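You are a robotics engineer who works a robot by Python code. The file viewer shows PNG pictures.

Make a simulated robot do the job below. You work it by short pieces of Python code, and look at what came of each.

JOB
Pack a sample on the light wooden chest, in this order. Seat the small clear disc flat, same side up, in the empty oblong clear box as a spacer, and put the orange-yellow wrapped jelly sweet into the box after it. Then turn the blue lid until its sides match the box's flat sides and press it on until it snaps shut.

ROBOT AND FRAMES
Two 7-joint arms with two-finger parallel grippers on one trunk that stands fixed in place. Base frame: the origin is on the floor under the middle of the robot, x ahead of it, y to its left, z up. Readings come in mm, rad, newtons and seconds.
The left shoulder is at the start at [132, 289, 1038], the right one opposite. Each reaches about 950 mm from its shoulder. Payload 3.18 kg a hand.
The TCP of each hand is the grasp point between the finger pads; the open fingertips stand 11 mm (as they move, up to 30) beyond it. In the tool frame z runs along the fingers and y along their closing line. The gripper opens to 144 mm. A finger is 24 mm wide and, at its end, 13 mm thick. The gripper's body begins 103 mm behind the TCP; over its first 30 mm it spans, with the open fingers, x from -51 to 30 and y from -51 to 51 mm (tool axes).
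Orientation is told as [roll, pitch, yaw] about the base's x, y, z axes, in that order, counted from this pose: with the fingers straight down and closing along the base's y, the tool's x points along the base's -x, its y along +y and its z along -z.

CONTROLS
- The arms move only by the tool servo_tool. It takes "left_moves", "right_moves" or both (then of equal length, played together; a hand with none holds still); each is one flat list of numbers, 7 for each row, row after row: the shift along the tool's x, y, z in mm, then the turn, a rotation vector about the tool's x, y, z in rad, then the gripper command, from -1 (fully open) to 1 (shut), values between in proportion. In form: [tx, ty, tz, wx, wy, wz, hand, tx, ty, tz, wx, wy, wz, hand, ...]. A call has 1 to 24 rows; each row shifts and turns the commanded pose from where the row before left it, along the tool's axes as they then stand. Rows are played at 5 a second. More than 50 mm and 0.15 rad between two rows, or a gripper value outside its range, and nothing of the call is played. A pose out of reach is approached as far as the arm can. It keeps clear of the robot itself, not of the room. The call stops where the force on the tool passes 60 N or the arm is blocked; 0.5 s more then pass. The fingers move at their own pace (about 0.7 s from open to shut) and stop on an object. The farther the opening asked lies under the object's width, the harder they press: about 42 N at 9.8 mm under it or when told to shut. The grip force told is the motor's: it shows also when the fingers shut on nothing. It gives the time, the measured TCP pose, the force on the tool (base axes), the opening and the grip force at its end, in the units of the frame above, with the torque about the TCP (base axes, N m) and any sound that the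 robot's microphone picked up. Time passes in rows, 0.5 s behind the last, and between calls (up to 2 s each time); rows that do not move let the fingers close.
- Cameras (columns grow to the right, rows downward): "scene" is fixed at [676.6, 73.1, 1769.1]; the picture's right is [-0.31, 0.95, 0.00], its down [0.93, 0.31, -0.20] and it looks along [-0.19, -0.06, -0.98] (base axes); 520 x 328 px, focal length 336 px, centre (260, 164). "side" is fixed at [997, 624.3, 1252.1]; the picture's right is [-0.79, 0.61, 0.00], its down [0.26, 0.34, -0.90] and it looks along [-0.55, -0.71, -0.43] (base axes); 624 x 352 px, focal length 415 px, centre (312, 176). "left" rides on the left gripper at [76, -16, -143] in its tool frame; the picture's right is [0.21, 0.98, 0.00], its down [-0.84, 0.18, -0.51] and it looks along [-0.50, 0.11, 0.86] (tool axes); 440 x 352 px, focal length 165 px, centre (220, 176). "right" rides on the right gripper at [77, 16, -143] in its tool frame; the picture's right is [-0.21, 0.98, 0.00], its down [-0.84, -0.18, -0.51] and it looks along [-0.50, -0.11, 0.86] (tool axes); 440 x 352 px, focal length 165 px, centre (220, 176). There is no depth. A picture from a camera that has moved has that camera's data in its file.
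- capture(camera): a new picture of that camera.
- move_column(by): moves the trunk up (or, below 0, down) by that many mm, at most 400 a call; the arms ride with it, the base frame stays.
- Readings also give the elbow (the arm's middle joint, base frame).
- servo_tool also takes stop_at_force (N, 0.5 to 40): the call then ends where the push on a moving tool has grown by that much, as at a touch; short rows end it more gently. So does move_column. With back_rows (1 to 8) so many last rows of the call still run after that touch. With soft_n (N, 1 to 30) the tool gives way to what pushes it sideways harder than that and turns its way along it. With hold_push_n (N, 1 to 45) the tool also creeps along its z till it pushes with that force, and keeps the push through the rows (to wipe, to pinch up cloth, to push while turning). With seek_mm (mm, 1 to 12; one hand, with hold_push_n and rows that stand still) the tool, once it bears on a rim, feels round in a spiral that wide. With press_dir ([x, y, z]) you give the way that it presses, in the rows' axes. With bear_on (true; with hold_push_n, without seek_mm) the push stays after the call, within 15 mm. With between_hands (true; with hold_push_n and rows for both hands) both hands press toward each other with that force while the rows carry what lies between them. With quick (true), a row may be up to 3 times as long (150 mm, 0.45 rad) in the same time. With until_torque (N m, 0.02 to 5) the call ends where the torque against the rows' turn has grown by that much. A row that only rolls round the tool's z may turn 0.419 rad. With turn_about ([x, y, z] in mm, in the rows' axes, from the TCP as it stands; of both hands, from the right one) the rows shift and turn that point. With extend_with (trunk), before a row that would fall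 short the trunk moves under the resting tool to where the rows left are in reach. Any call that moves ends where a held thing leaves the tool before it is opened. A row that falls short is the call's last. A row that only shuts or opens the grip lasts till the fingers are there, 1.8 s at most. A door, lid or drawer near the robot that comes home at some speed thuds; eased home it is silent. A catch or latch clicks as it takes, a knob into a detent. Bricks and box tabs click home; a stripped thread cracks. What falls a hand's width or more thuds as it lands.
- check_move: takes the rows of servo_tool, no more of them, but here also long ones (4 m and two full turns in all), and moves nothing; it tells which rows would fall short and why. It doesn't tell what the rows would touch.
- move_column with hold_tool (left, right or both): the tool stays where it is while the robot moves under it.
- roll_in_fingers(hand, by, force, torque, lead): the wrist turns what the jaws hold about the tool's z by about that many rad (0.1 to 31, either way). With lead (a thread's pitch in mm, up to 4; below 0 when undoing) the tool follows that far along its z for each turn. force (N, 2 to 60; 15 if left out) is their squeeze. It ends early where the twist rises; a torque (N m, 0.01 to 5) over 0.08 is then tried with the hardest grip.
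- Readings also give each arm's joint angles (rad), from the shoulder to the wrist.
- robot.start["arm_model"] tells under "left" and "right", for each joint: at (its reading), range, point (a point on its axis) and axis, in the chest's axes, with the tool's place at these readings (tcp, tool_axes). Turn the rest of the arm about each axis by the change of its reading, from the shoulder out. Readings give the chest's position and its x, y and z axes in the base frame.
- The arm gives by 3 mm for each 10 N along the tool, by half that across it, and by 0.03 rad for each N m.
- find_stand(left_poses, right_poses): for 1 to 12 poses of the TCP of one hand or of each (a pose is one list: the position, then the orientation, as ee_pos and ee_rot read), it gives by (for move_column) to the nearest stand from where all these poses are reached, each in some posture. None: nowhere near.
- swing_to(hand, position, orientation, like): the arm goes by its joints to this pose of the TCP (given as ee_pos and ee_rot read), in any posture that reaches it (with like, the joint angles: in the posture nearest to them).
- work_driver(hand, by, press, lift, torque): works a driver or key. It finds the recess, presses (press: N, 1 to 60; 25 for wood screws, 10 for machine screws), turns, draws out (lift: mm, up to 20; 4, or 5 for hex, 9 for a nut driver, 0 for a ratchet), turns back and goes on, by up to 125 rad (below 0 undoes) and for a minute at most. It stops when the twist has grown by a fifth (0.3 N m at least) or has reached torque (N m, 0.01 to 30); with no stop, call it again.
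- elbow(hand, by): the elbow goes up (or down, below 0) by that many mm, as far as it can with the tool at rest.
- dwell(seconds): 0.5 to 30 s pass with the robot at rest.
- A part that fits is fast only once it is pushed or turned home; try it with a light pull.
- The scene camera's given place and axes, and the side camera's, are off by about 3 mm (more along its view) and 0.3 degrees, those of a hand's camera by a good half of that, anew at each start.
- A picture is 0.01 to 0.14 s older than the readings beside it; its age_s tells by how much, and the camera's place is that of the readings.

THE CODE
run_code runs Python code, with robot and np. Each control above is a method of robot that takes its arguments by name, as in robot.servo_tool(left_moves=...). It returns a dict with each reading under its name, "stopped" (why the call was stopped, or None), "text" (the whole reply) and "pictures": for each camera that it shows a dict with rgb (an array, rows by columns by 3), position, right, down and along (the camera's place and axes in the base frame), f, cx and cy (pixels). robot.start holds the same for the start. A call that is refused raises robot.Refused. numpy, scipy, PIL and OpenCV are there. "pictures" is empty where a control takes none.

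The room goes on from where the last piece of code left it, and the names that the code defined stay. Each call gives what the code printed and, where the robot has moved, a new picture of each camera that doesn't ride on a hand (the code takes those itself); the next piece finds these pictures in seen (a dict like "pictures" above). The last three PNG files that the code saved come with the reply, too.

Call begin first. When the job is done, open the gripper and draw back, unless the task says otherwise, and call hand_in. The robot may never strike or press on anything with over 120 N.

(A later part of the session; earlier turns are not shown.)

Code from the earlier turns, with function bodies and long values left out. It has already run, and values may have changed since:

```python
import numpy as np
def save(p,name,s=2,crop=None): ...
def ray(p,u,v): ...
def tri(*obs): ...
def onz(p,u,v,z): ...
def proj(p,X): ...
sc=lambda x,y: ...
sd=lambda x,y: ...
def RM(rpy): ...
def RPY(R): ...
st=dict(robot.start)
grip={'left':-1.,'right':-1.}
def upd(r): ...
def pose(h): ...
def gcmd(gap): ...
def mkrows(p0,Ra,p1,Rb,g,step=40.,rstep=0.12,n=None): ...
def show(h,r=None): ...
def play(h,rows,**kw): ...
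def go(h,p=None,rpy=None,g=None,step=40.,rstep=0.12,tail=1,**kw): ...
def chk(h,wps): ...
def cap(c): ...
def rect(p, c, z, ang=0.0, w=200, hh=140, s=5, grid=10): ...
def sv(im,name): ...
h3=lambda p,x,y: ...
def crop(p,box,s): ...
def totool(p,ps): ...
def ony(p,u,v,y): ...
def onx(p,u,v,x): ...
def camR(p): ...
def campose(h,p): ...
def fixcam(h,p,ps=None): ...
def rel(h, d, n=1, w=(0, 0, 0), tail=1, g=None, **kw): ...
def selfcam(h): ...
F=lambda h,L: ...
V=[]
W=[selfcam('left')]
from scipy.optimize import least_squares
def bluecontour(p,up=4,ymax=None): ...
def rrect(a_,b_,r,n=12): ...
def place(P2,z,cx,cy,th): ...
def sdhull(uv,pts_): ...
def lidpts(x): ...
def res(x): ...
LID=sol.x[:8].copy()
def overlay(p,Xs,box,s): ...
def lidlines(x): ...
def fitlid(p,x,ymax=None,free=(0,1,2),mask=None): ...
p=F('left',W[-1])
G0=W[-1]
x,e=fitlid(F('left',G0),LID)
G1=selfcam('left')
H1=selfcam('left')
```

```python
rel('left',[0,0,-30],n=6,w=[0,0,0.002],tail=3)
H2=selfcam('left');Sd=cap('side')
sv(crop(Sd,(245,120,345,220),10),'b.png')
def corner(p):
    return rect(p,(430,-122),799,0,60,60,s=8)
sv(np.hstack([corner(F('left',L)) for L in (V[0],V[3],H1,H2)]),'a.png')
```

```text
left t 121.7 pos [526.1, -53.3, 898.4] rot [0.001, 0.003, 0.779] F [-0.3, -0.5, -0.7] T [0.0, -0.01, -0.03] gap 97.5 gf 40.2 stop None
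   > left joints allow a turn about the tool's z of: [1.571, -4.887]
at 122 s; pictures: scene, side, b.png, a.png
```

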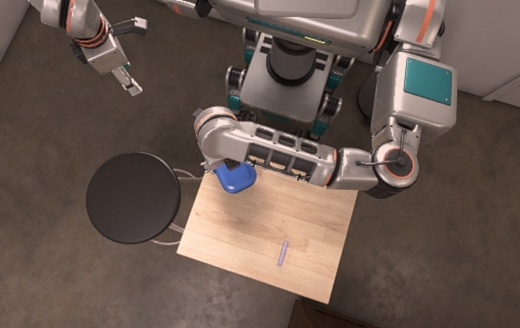

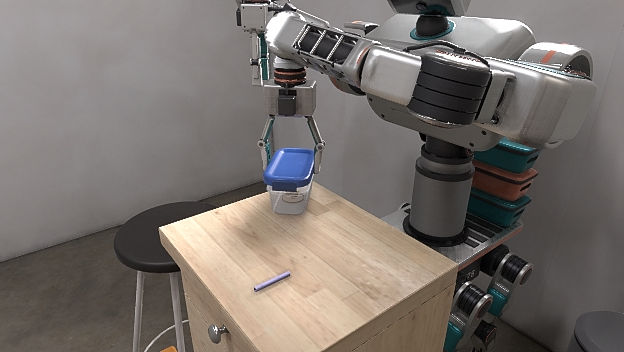

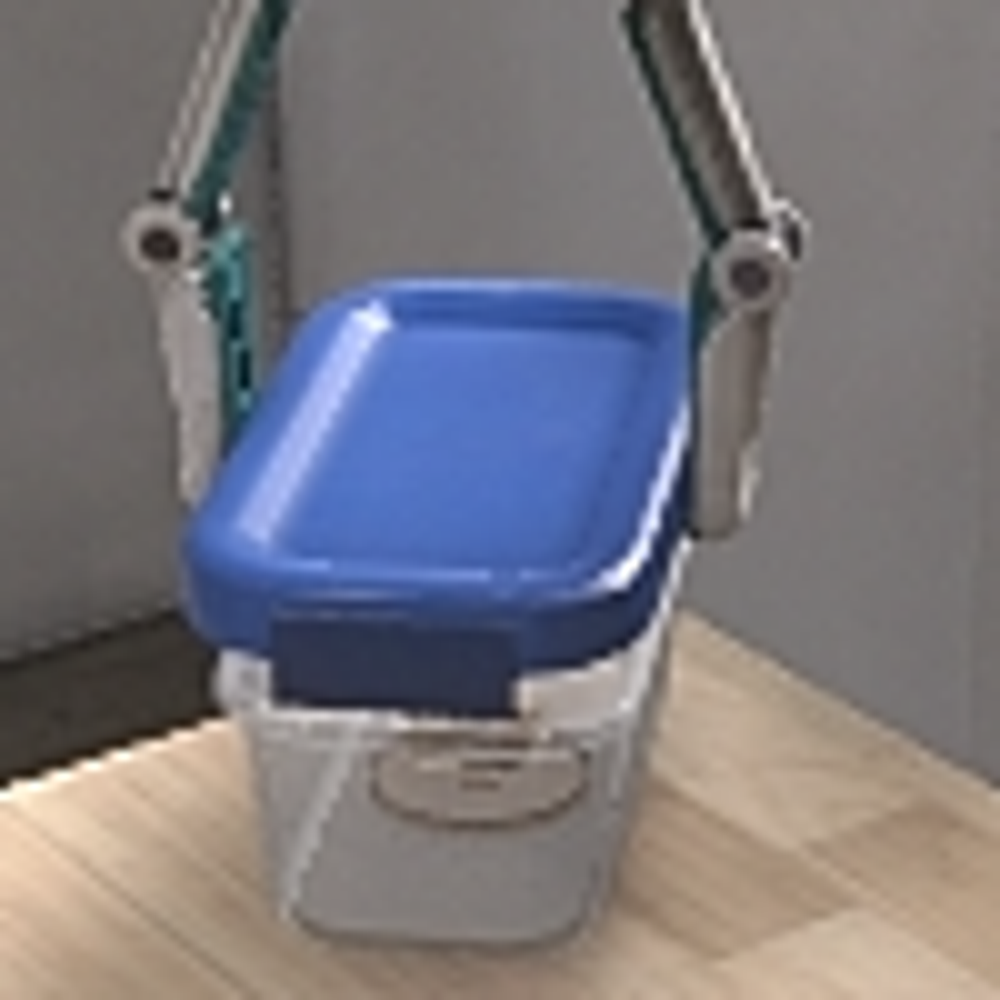

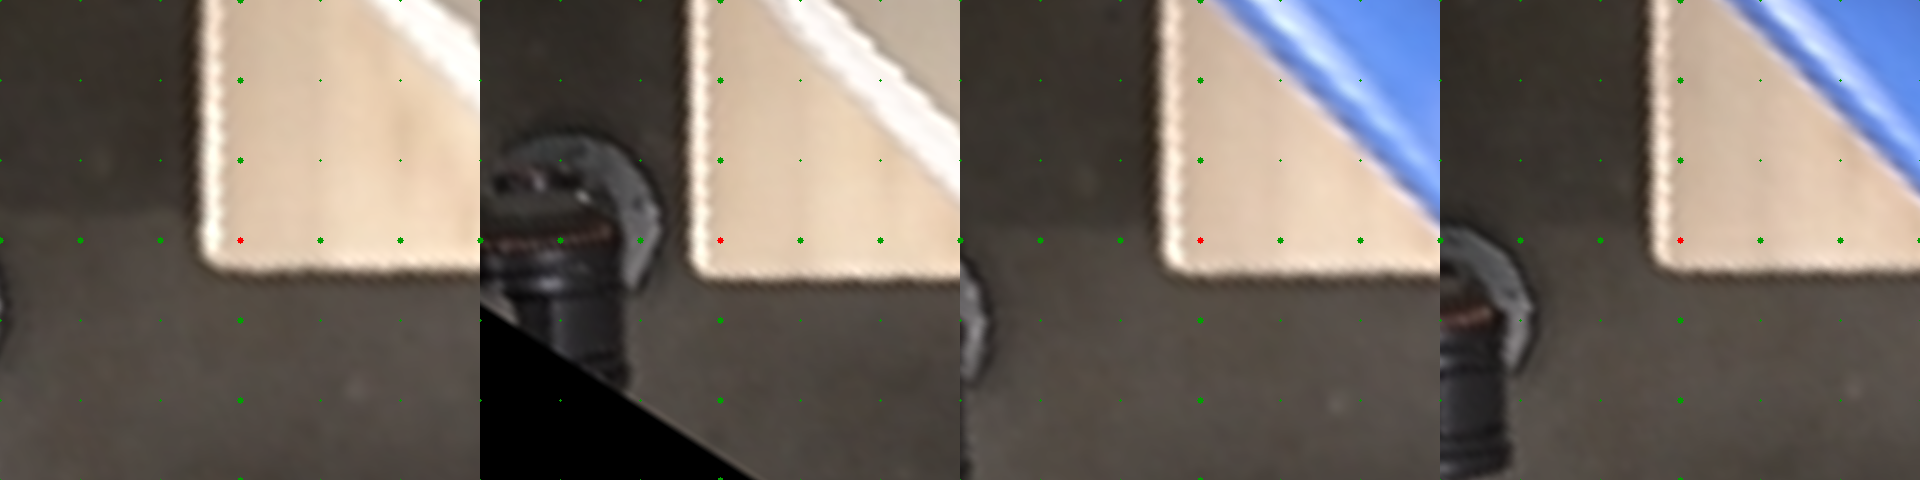

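```python
rel('left',[-0.9,0.4,0],w=[0,-0.001,0.002],n=1,tail=2)
r=rel('left',[0,0,-36],n=24,tail=0,stop_at_force=3)
upd(robot.dwell(seconds=0.5));show('left')
H3=selfcam('left');Sd=cap('side')
sv(crop(Sd,(245,120,345,220),10),'b.png')
sv(np.hstack([crop(H2[0],(120,40,320,250),4),crop(H3[0],(120,40,320,250),4)]),'a.png')
```

```text
left t 122.4 pos [524.2, -54.1, 898.4] rot [0.001, 0.002, 0.786] F [-0.2, 0.0, 0.1] T [-0.01, -0.01, 0.04] gap 97.5 gf 40.9 stop None
   > left joints allow a turn about the tool's z of: [1.571, -4.887]
left t 125.7 pos [523.4, -52.3, 883.1] rot [-0.003, -0.002, 0.787] F [0.0, -1.2, -0.4] T [-0.01, 0.0, 0.0] gap 97.5 gf 40.6 stop stopped in row 14 (left hand): the force on the tool changed by as much as was asked; the commanded pose now lies on the row's line, as far along as the tool got
   > left joints allow a turn about the tool's z of: [1.571, -4.887]
   > stopped in row 14 (left hand): the force on the tool changed by as much as was asked; the commanded pose now lies on the row's line, as far along as the tool got
left t 126.2 pos [523.4, -52.3, 883.1] rot [-0.003, -0.002, 0.787] F [0.3, 0.6, -0.1] T [-0.01, -0.02, 0.0] gap 97.5 gf 40.4 stop None
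at 126 s; pictures: scene, side, b.png, a.png
```

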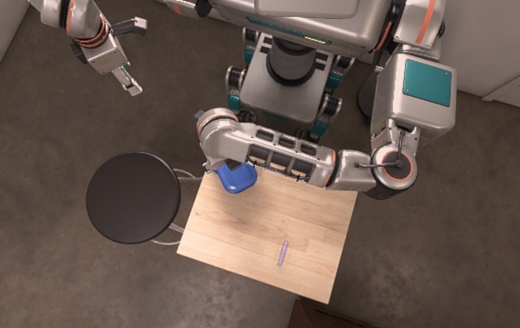

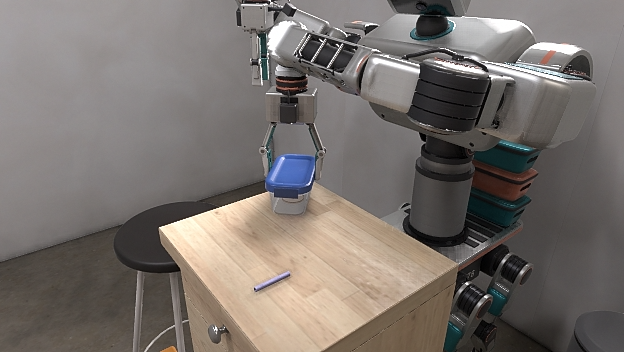

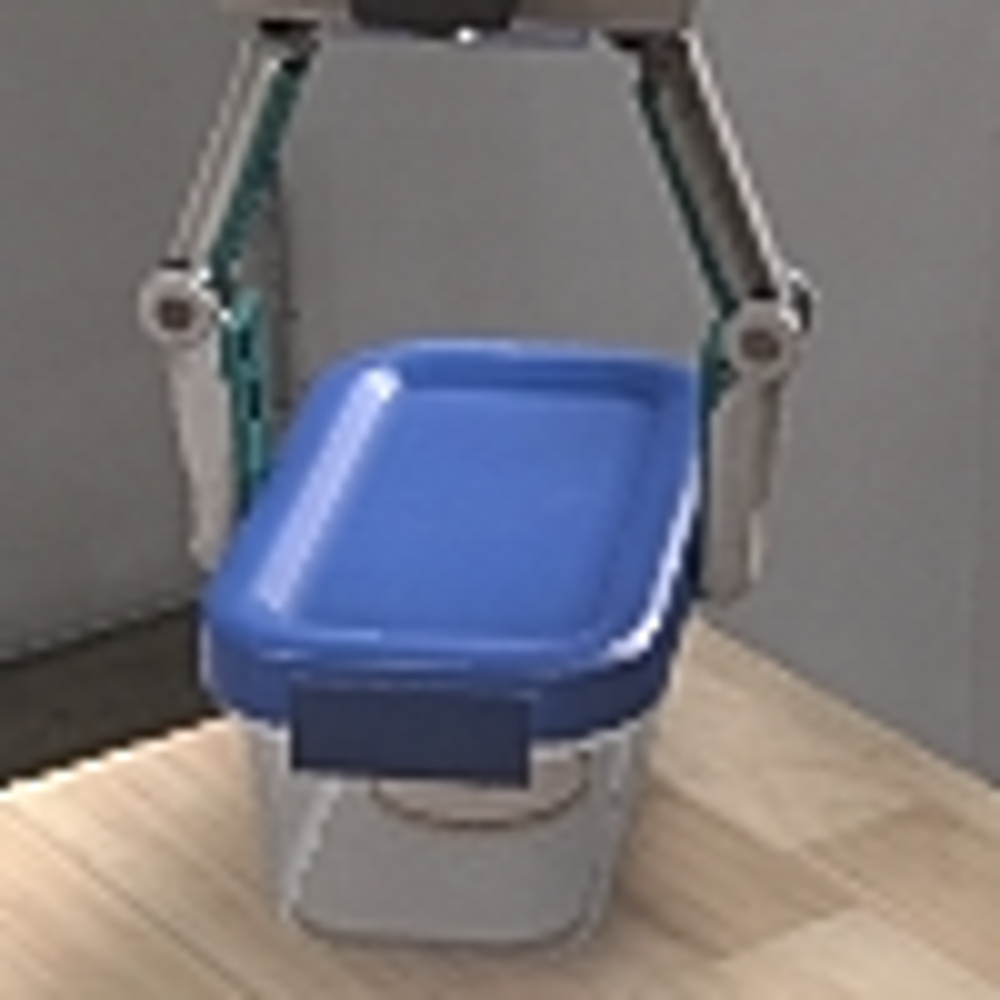

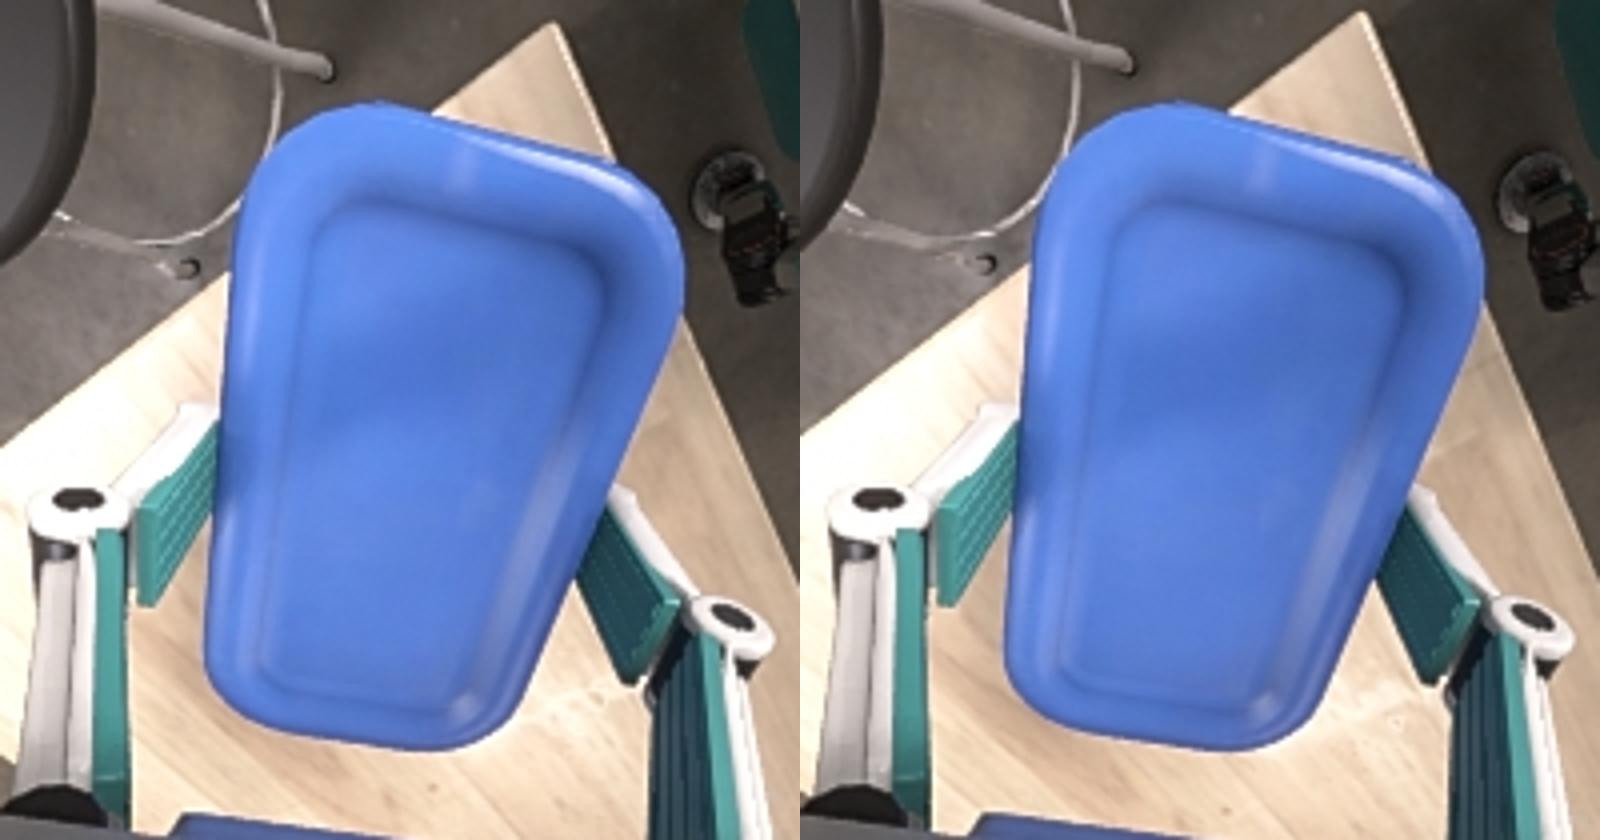

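```python
for i in range(3):
    rel('left',[0,0,-1.3],n=2,tail=3)
```

```text
left t 127.3 pos [523.4, -52.4, 883.1] rot [-0.005, -0.001, 0.789] F [1.1, 0.1, 2.0] T [-0.03, -0.05, 0.0] gap 97.5 gf 40.9 stop None
   > left joints allow a turn about the tool's z of: [1.571, -4.887]
left t 128.8 pos [525.6, -52.6, 878.7] rot [-0.003, -0.001, 0.789] F [-0.1, 0.0, -1.8] T [0.0, 0.0, -0.01] gap 97.5 gf 40.5 stop None
   > left joints allow a turn about the tool's z of: [1.571, -4.887]
left t 129.9 pos [525.4, -52.6, 878.9] rot [-0.003, -0.001, 0.789] F [-0.4, -0.6, -1.5] T [0.0, -0.01, -0.02] gap 97.5 gf 40.5 stop None
   > left joints allow a turn about the tool's z of: [1.571, -4.887]
at 130 s; pictures: scene, side
```

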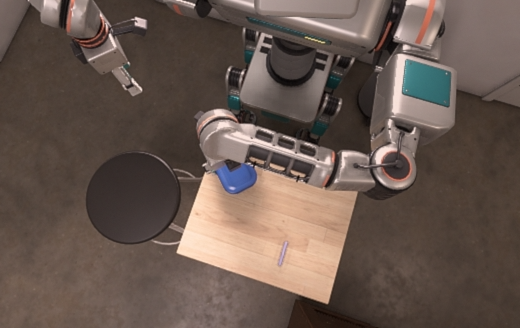

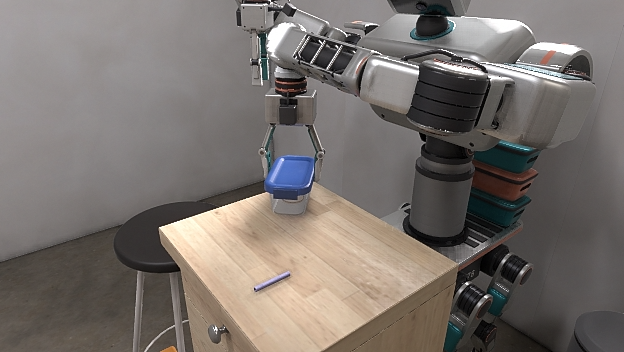

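```python
for i in range(10):
    r=rel('left',[0,0,-1.5],n=2,tail=3)
    if st['left_contact_force'][2]>12 or r['stopped']: break
Sd=cap('side')
sv(crop(Sd,(245,120,345,220),10),'b.png')
```

```text
left t 131.0 pos [524.0, -52.4, 878.3] rot [-0.004, -0.001, 0.788] F [-0.7, -0.7, -0.3] T [-0.04, 0.01, -0.01] gap 97.5 gf 40.4 stop None
   > left joints allow a turn about the tool's z of: [1.571, -4.887]
left t 132.1 pos [523.2, -51.7, 876.7] rot [-0.004, -0.004, 0.789] F [0.6, -0.6, -0.1] T [-0.01, 0.0, 0.01] gap 97.5 gf 40.7 stop None
   > left joints allow a turn about the tool's z of: [1.571, -4.887]
left t 133.2 pos [526.3, -52.5, 875.2] rot [-0.001, -0.002, 0.787] F [-0.7, -1.0, -0.4] T [0.03, 0.05, 0.0] gap 97.5 gf 40.6 stop None
   > left joints allow a turn about the tool's z of: [1.571, -4.887]
left t 134.3 pos [525.0, -53.2, 874.6] rot [-0.003, -0.002, 0.787] F [-0.1, 0.2, -0.5] T [-0.02, -0.02, -0.01] gap 97.5 gf 40.6 stop None
   > left joints allow a turn about the tool's z of: [1.571, -4.887]
left t 135.4 pos [524.2, -54.0, 873.0] rot [-0.003, -0.002, 0.787] F [-0.6, 0.8, 3.6] T [0.07, 0.02, 0.0] gap 97.5 gf 40.8 stop None
   > left joints allow a turn about the tool's z of: [1.571, -4.887]
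left t 136.5 pos [524.2, -54.0, 873.0] rot [-0.001, -0.002, 0.787] F [-2.2, 0.0, 5.3] T [0.06, 0.0, 0.06] gap 97.5 gf 40.6 stop None
   > left joints allow a turn about the tool's z of: [1.571, -4.887]
left t 137.6 pos [524.2, -54.0, 873.0] rot [-0.003, -0.002, 0.787] F [0.2, 1.1, 5.9] T [0.03, 0.06, 0.0] gap 97.5 gf 40.6 stop None
   > left joints allow a turn about the tool's z of: [1.571, -4.887]
left t 138.7 pos [524.2, -54.1, 873.0] rot [-0.002, -0.002, 0.788] F [-0.1, 0.9, 11.6] T [0.09, 0.06, -0.02] gap 97.5 gf 40.2 stop None
   > left joints allow a turn about the tool's z of: [1.571, -4.887]
   > heard: snap
left t 139.8 pos [524.3, -54.0, 873.0] rot [-0.003, -0.003, 0.787] F [-0.5, -2.3, 13.1] T [0.1, 0.07, 0.01] gap 97.5 gf 40.7 stop None
   > left joints allow a turn about the tool's z of: [1.571, -4.887]
at 140 s; pictures: scene, side, b.png
```

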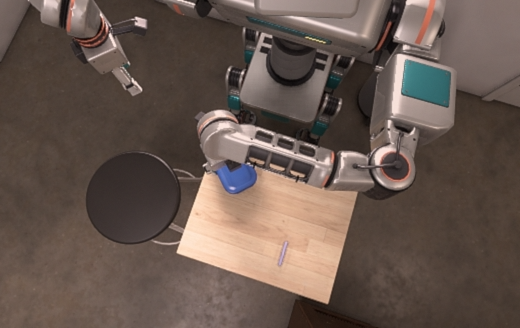

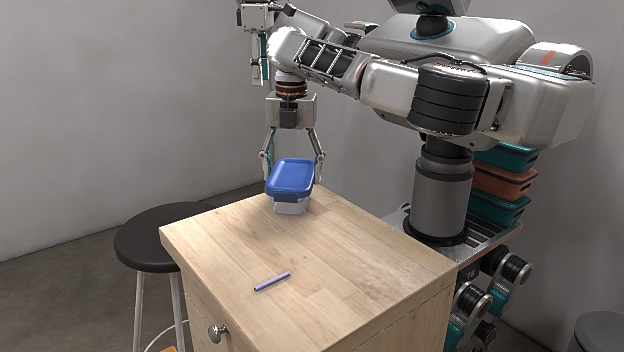

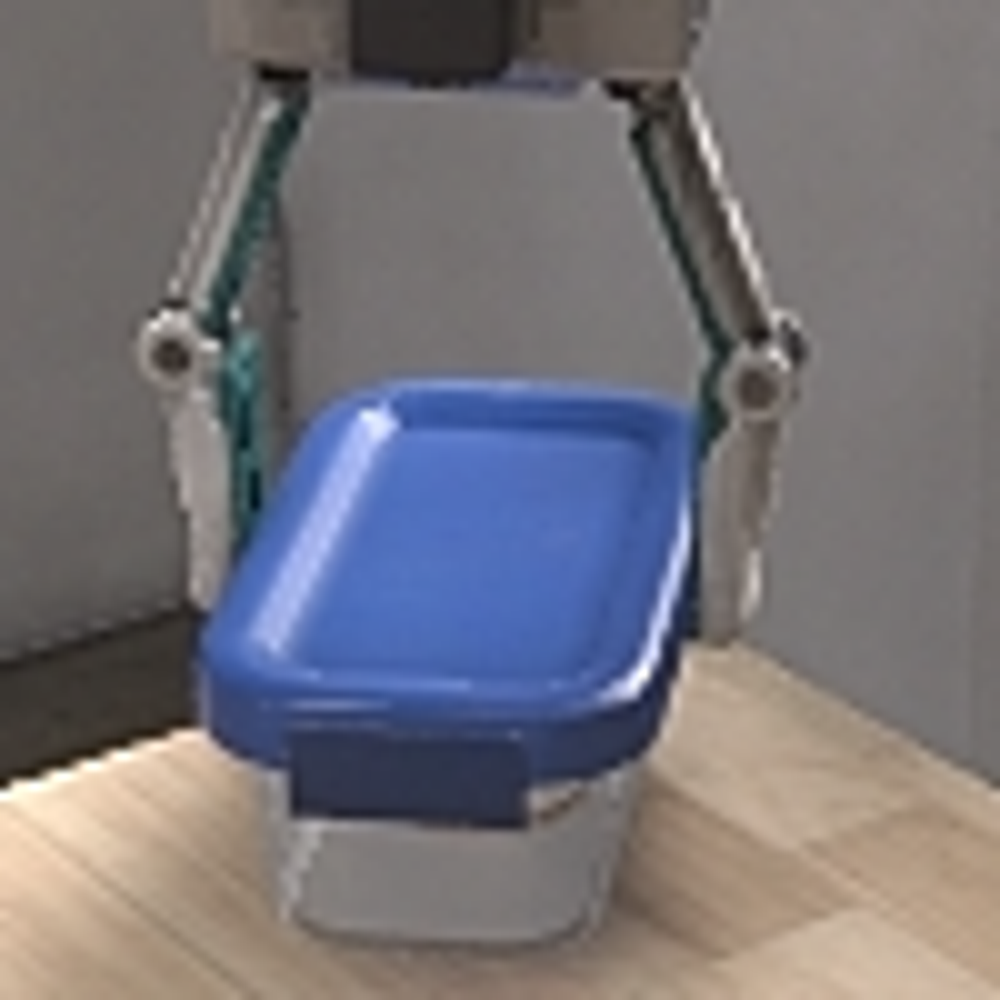

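```python
tot=0
for i in range(5):
    r=rel('left',[0,0,-1.5],n=2,tail=3);tot+=1.5
    if st['left_contact_force'][2]>23 or r['stopped']: break
S1=cap('side')
rel('left',[0,0,tot+5],n=5,tail=3)
S2=cap('side')
rel('left',[0,0,6],n=6,tail=3)
S3=cap('side')
sv(np.hstack([crop(s,(255,145,325,225),8) for s in (S1,S2,S3)]),'b.png')
```

```text
left t 140.9 pos [524.3, -53.9, 873.0] rot [-0.003, -0.003, 0.787] F [-0.4, -0.9, 15.8] T [0.13, 0.1, 0.02] gap 97.5 gf 40.3 stop None
   > left joints allow a turn about the tool's z of: [1.571, -4.887]
left t 142.0 pos [524.2, -53.9, 872.9] rot [-0.003, -0.003, 0.787] F [1.9, -0.3, 17.6] T [0.16, 0.08, -0.06] gap 97.5 gf 41.1 stop None
   > left joints allow a turn about the tool's z of: [1.571, -4.887]
left t 143.1 pos [524.2, -54.0, 872.9] rot [-0.004, -0.001, 0.788] F [0.5, 1.9, 24.6] T [0.17, 0.12, -0.05] gap 97.5 gf 40.8 stop None
   > left joints allow a turn about the tool's z of: [1.571, -4.887]
left t 144.8 pos [524.7, -51.9, 872.9] rot [-0.004, -0.001, 0.788] F [0.4, -1.1, 1.9] T [-0.05, 0.03, -0.01] gap 97.5 gf 40.7 stop None
   > left joints allow a turn about the tool's z of: [1.571, -4.887]
left t 146.7 pos [523.7, -51.9, 877.4] rot [-0.004, -0.003, 0.788] F [0.1, 0.8, -1.7] T [-0.01, 0.0, -0.01] gap 97.5 gf 40.9 stop None
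   > left joints allow a turn about the tool's z of: [1.571, -4.887]
at 147 s; pictures: scene, side, b.png
```

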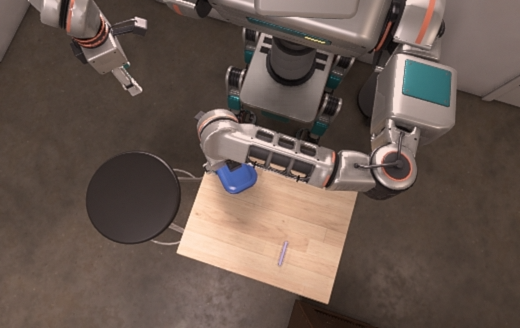

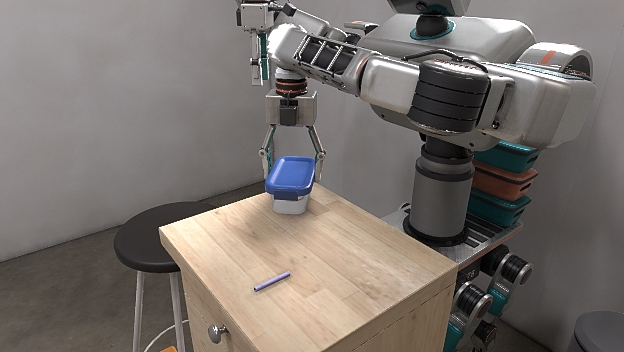

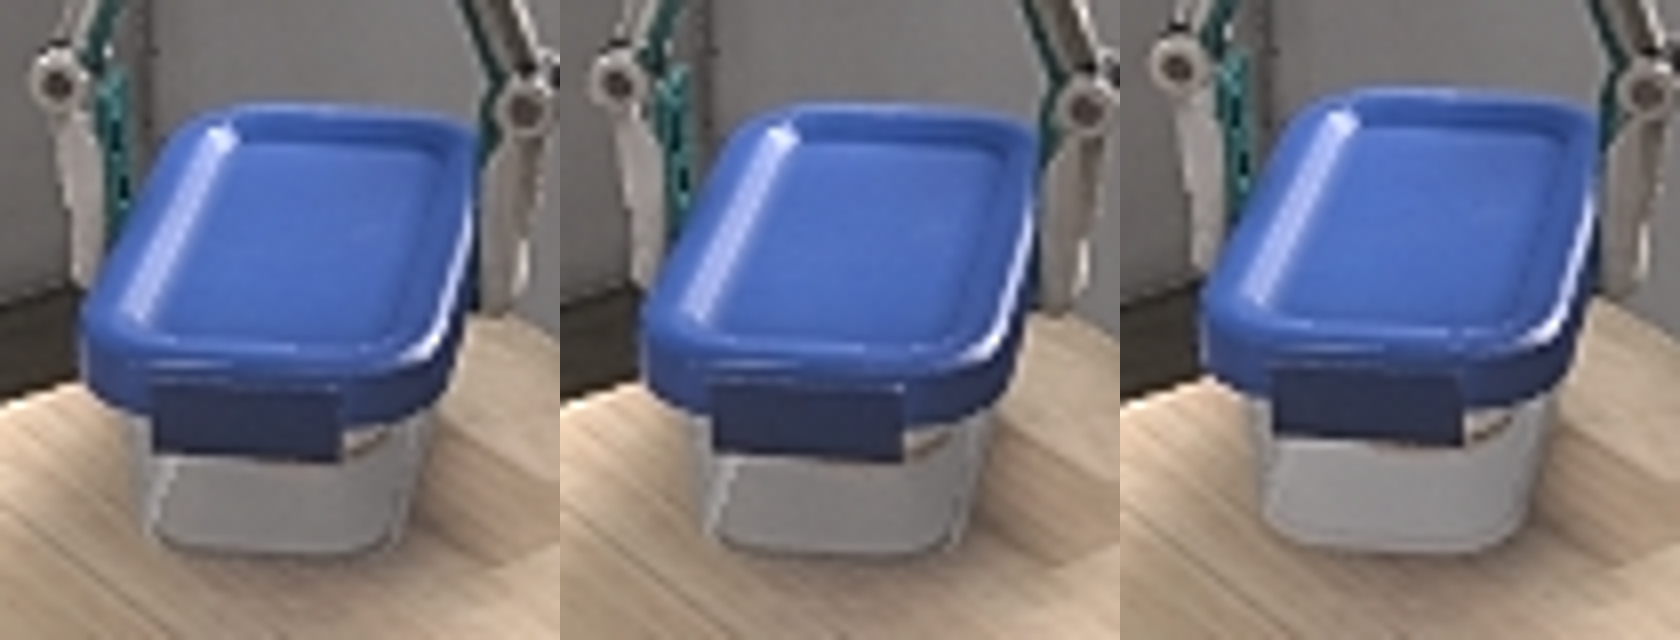

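```python
rel('left',[0,0,8],n=8,tail=3)
S4=cap('side')
sv(np.hstack([crop(s,(255,145,325,225),8) for s in (S2,S3,S4)]),'b.png')
```

```text
left t 149.0 pos [524.2, -53.2, 885.2] rot [-0.004, -0.001, 0.788] F [0.1, -0.8, -0.9] T [-0.02, 0.01, -0.01] gap 97.5 gf 40.6 stop None
   > left joints allow a turn about the tool's z of: [1.571, -4.887]
at 149 s; pictures: scene, side, b.png
```

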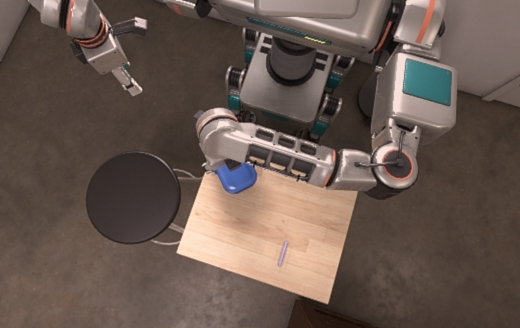

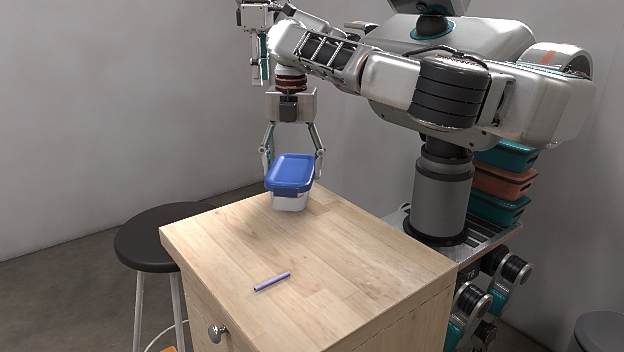

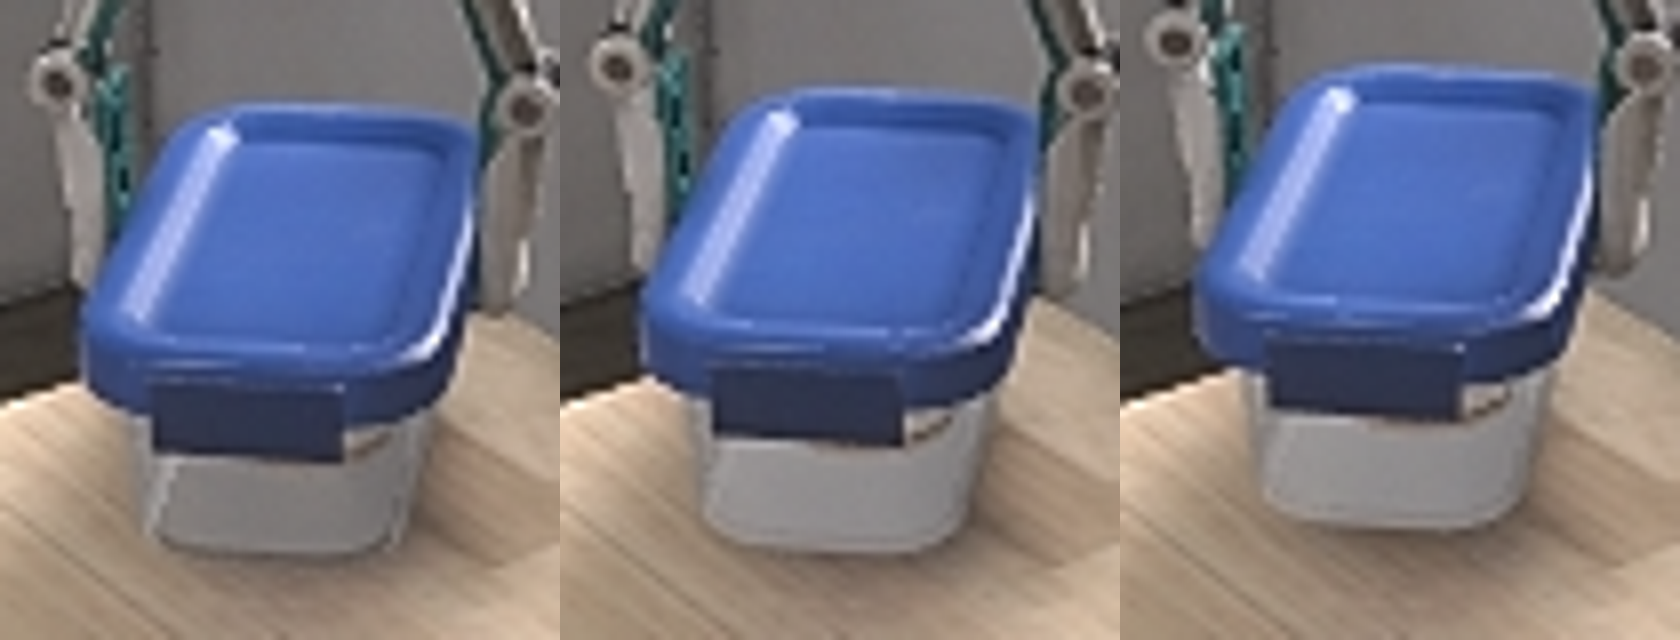

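```python
rel('left',[0,0,-18],n=18,tail=0,stop_at_force=5)
upd(robot.dwell(seconds=0.5));show('left')
grip['left']=gcmd(125)
play('left',[[0]*6+[gcmd(g)] for g in (93,98,103,110,118,125,125,125)])
rel('left',[0,0,20],n=4)
rel('left',[0,0,70],n=4,g=-1,tail=2)
E1=selfcam('left')
x=LID.copy();x[:3]=[524.5,-53.5,0.787];x[6:8]+=42
x,e=fitlid(F('left',E1),x);print(x,np.degrees(x[2]),e)
sv(crop(cap('side'),(245,130,345,225),10),'b.png')
save(E1[0],'a.png',2)
```

```text
left t 152.9 pos [524.1, -53.3, 873.4] rot [-0.004, -0.001, 0.788] F [1.1, -0.1, 0.6] T [0.02, 0.0, 0.02] gap 97.5 gf 40.2 stop stopped in row 17 (left hand): the force on the tool changed by as much as was asked; the commanded pose now lies on the row's line, as far along as the tool got
   > left joints allow a turn about the tool's z of: [1.571, -4.887]
   > stopped in row 17 (left hand): the force on the tool changed by as much as was asked; the commanded pose now lies on the row's line, as far along as the tool got
left t 153.4 pos [524.1, -53.3, 873.4] rot [-0.004, -0.001, 0.788] F [0.7, 0.5, 0.1] T [0.0, 0.01, -0.01] gap 97.5 gf 40.6 stop None
left t 155.8 pos [523.9, -53.0, 873.9] rot [-0.004, -0.001, 0.788] F [0.6, 0.2, -0.2] T [0.02, -0.01, 0.0] gap 124.7 gf 0.1 stop None
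   > left joints allow a turn about the tool's z of: [1.571, -4.887]
left t 157.0 pos [524.1, -50.8, 892.5] rot [-0.002, -0.001, 0.788] F [-0.3, -0.6, 0.2] T [0.02, 0.01, -0.02] gap 124.7 gf 0.1 stop None
   > left joints allow a turn about the tool's z of: [1.571, -4.887]
left t 158.3 pos [524.3, -52.1, 964.2] rot [-0.001, -0.001, 0.78] F [0.0, -0.4, 0.1] T [-0.02, -0.01, 0.0] gap 143.7 gf 0.1 stop None
   > left joints allow a turn about the tool's z of: [1.396, -5.061]
[522.92 -53.54   0.79  85.67  49.19  30.81 852.81 867.45] 45.258554271139396 0.1305089756043003
at 158 s; pictures: scene, side, b.png, a.png
```

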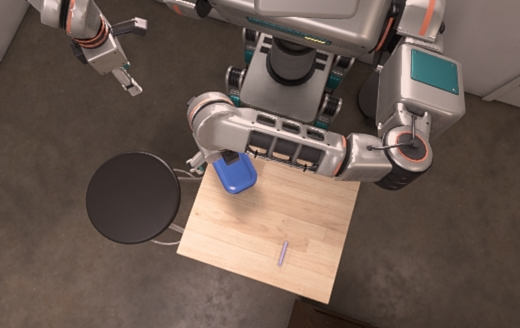

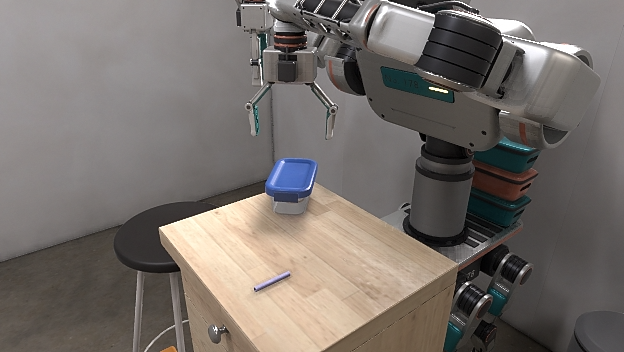

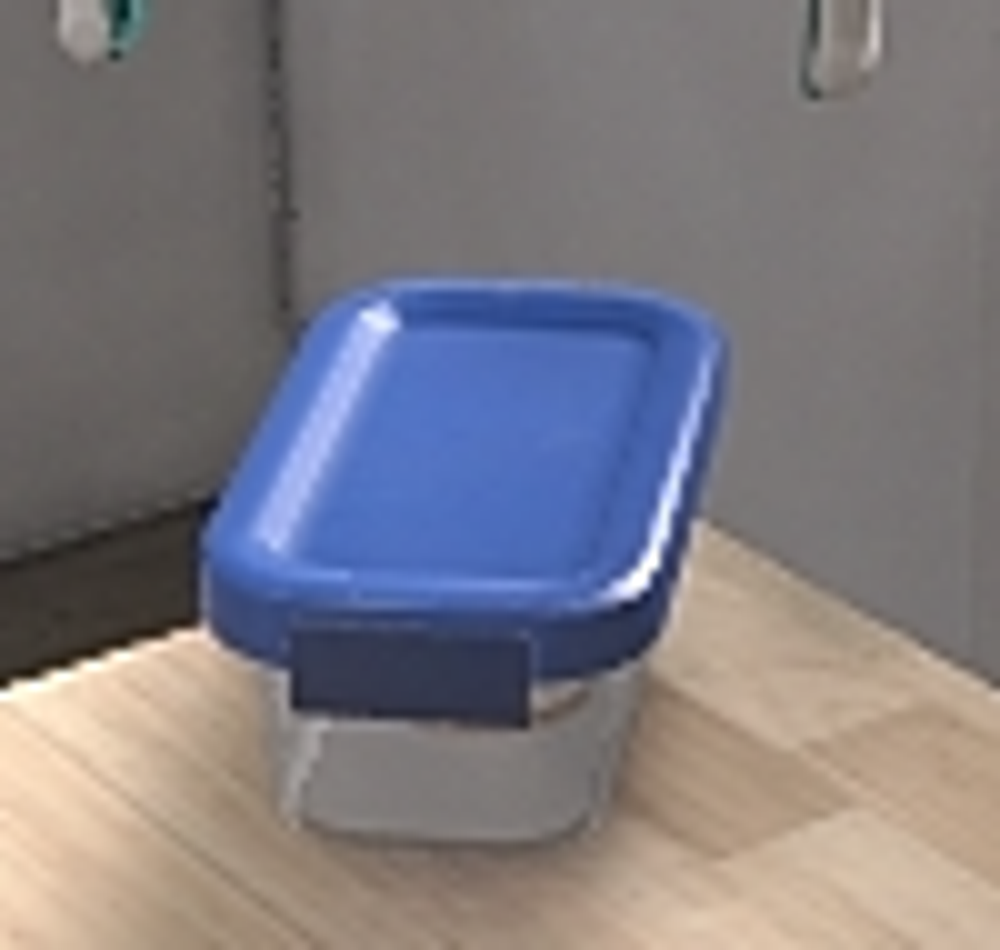

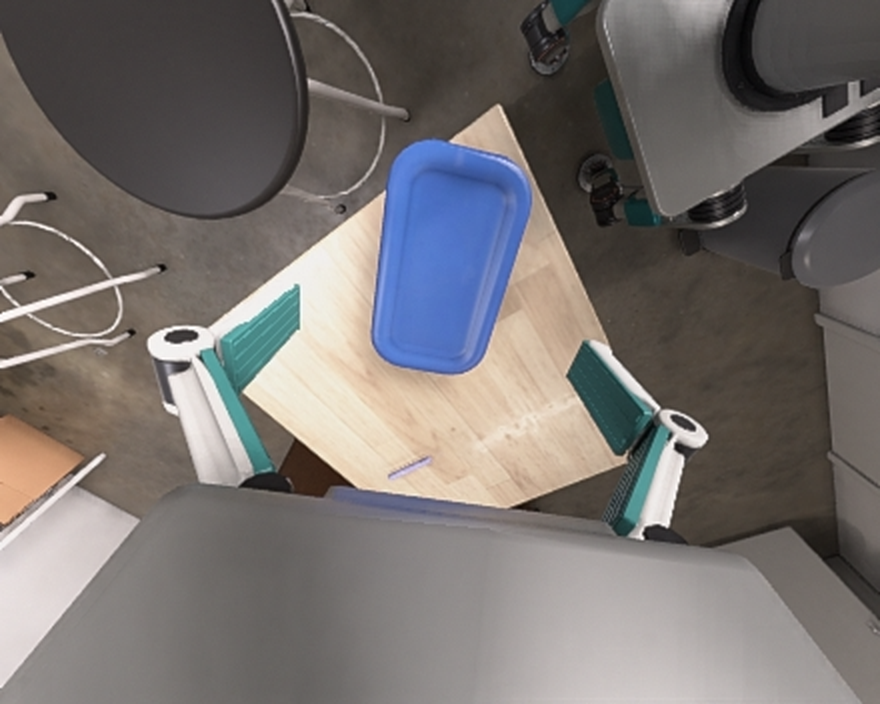

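```python
go('left',[470,170,960],[0,0,0.1],step=30,tail=1)
r=chk('left',[([450,180,900],[-0.5,0,0.1])])
if 'every row' in r['text']:
    go('left',[450,180,900],[-0.5,0,0.1],step=15,rstep=0.08,tail=2,stop_at_force=8)
E2=selfcam('left');p=F('left',E2)
u,v=proj(p,[524,-53,830])[0];print(u,v)
sv(crop(p,(int(u)-75,int(v)-65,int(u)+75,int(v)+65),7),'a.png')
go('left',[450,200,1000],[0,0,0.1],step=25,tail=1)
go('left',[400,250,1080],[0,0,0.1],step=30,tail=1)
go('right',g=-1,tail=3)
sv(crop(cap('side'),(140,140,440,352),4),'b.png')
```

```text
left t 160.5 pos [468.1, 171.7, 959.0] rot [0.001, 0.003, 0.107] F [1.4, 0.4, -0.5] T [-0.01, -0.03, 0.04] gap 143.7 gf 0.1 stop None
   > left joints allow a turn about the tool's z of: [0.698, -5.585]
every row is in reach
left t 163.6 pos [450.5, 176.6, 900.4] rot [-0.498, -0.004, 0.096] F [-0.6, -0.4, 0.1] T [-0.02, 0.02, 0.02] gap 143.7 gf 0.0 stop None
   > left joints allow a turn about the tool's z of: [0.698, -5.236]
128.75232254260885 134.75093738902677
left t 165.1 pos [450.5, 202.5, 999.9] rot [-0.001, 0.0, 0.098] F [-0.4, 0.5, -0.3] T [-0.04, 0.02, 0.03] gap 143.7 gf 0.1 stop None
   > left joints allow a turn about the tool's z of: [0.524, -5.585]
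left t 166.5 pos [402.1, 249.2, 1080.3] rot [-0.002, 0.0, 0.098] F [-0.5, -0.7, 0.5] T [0.03, 0.02, -0.02] gap 143.7 gf 0.1 stop None
   > left joints allow a turn about the tool's z of: [0.349, -5.76]
right t 168.3 pos [427.7, -330.1, 1030.3] rot [-0.004, -0.006, -0.785] F [1.0, -0.7, -0.4] T [-0.01, -0.02, 0.02] gap 144.2 gf 0.0 stop None
   > right joints allow a turn about the tool's z of: [5.411, -0.873]
at 168 s; pictures: scene, side, a.png, b.png
```

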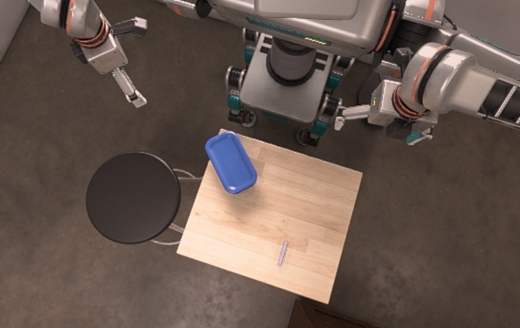

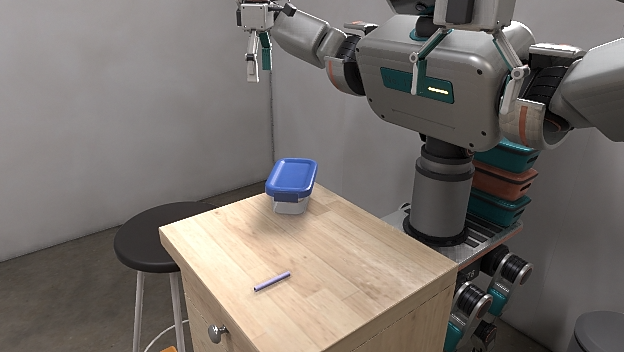

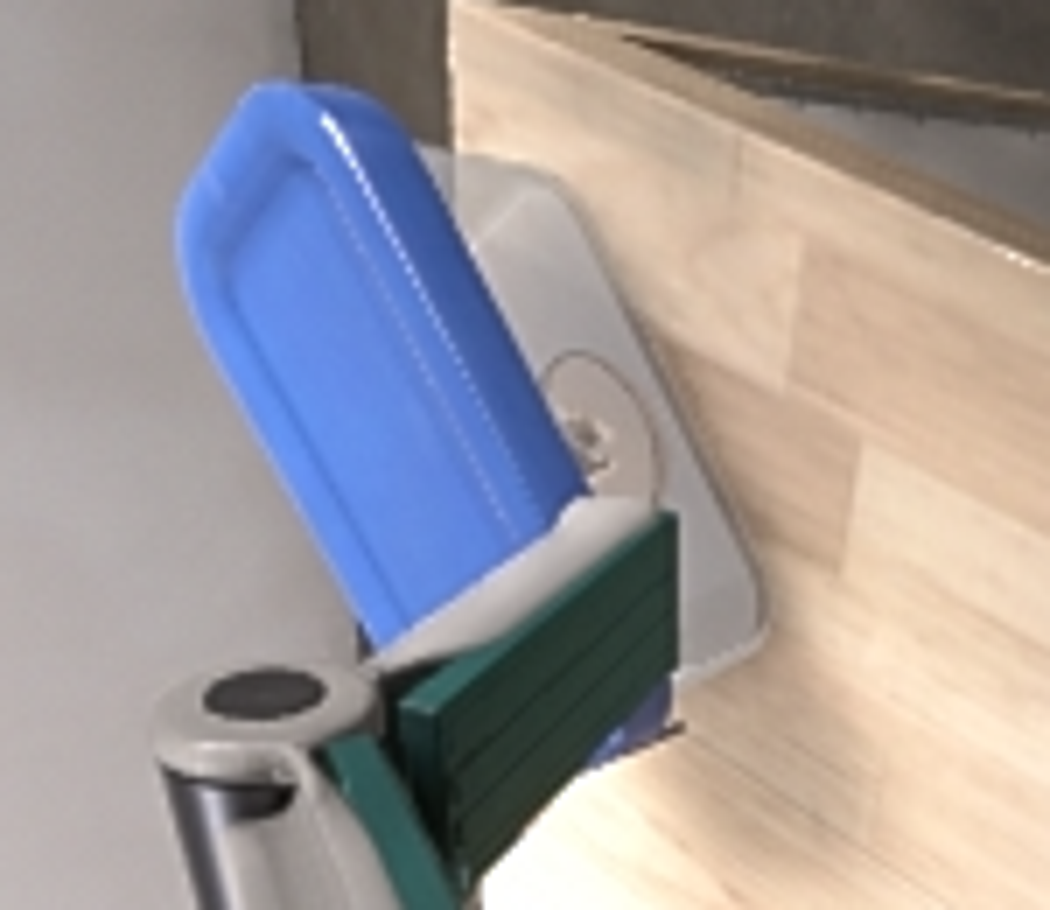

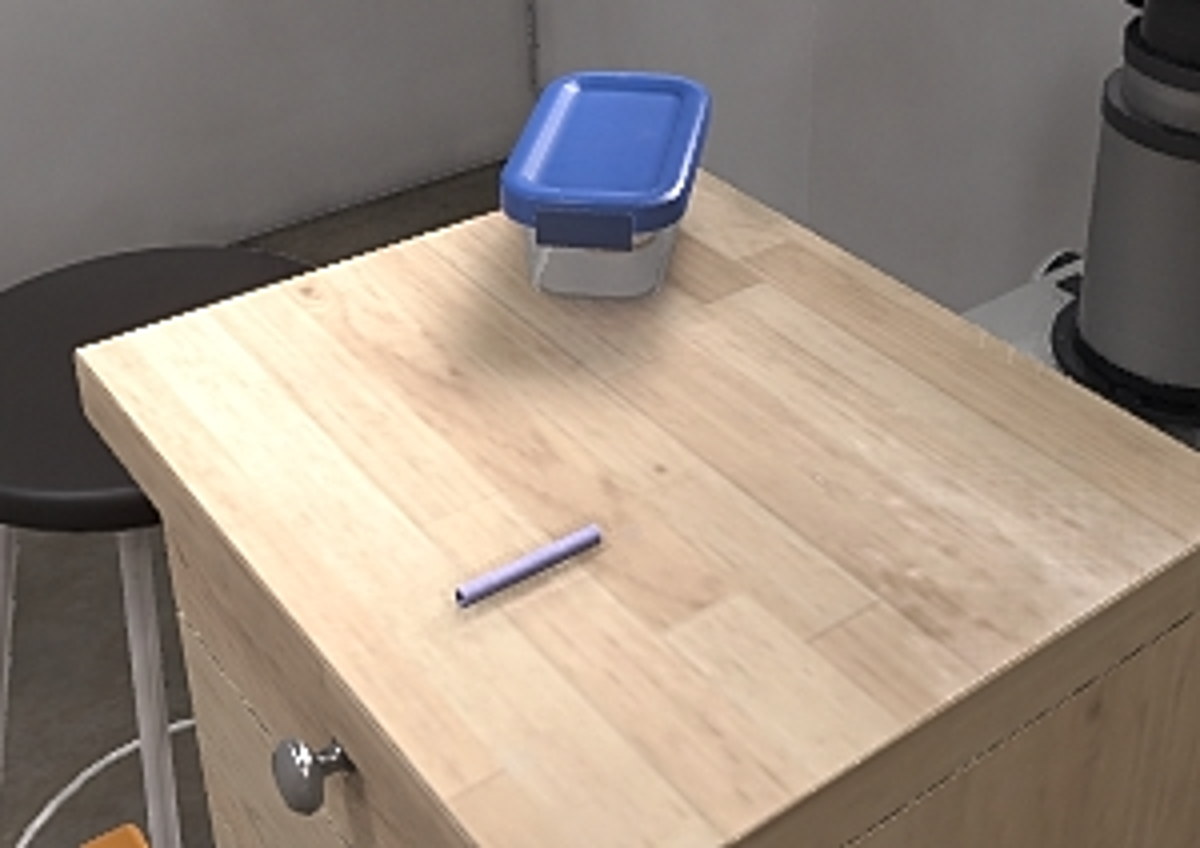

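Request:
hand_in()

```text
Handed in.
```

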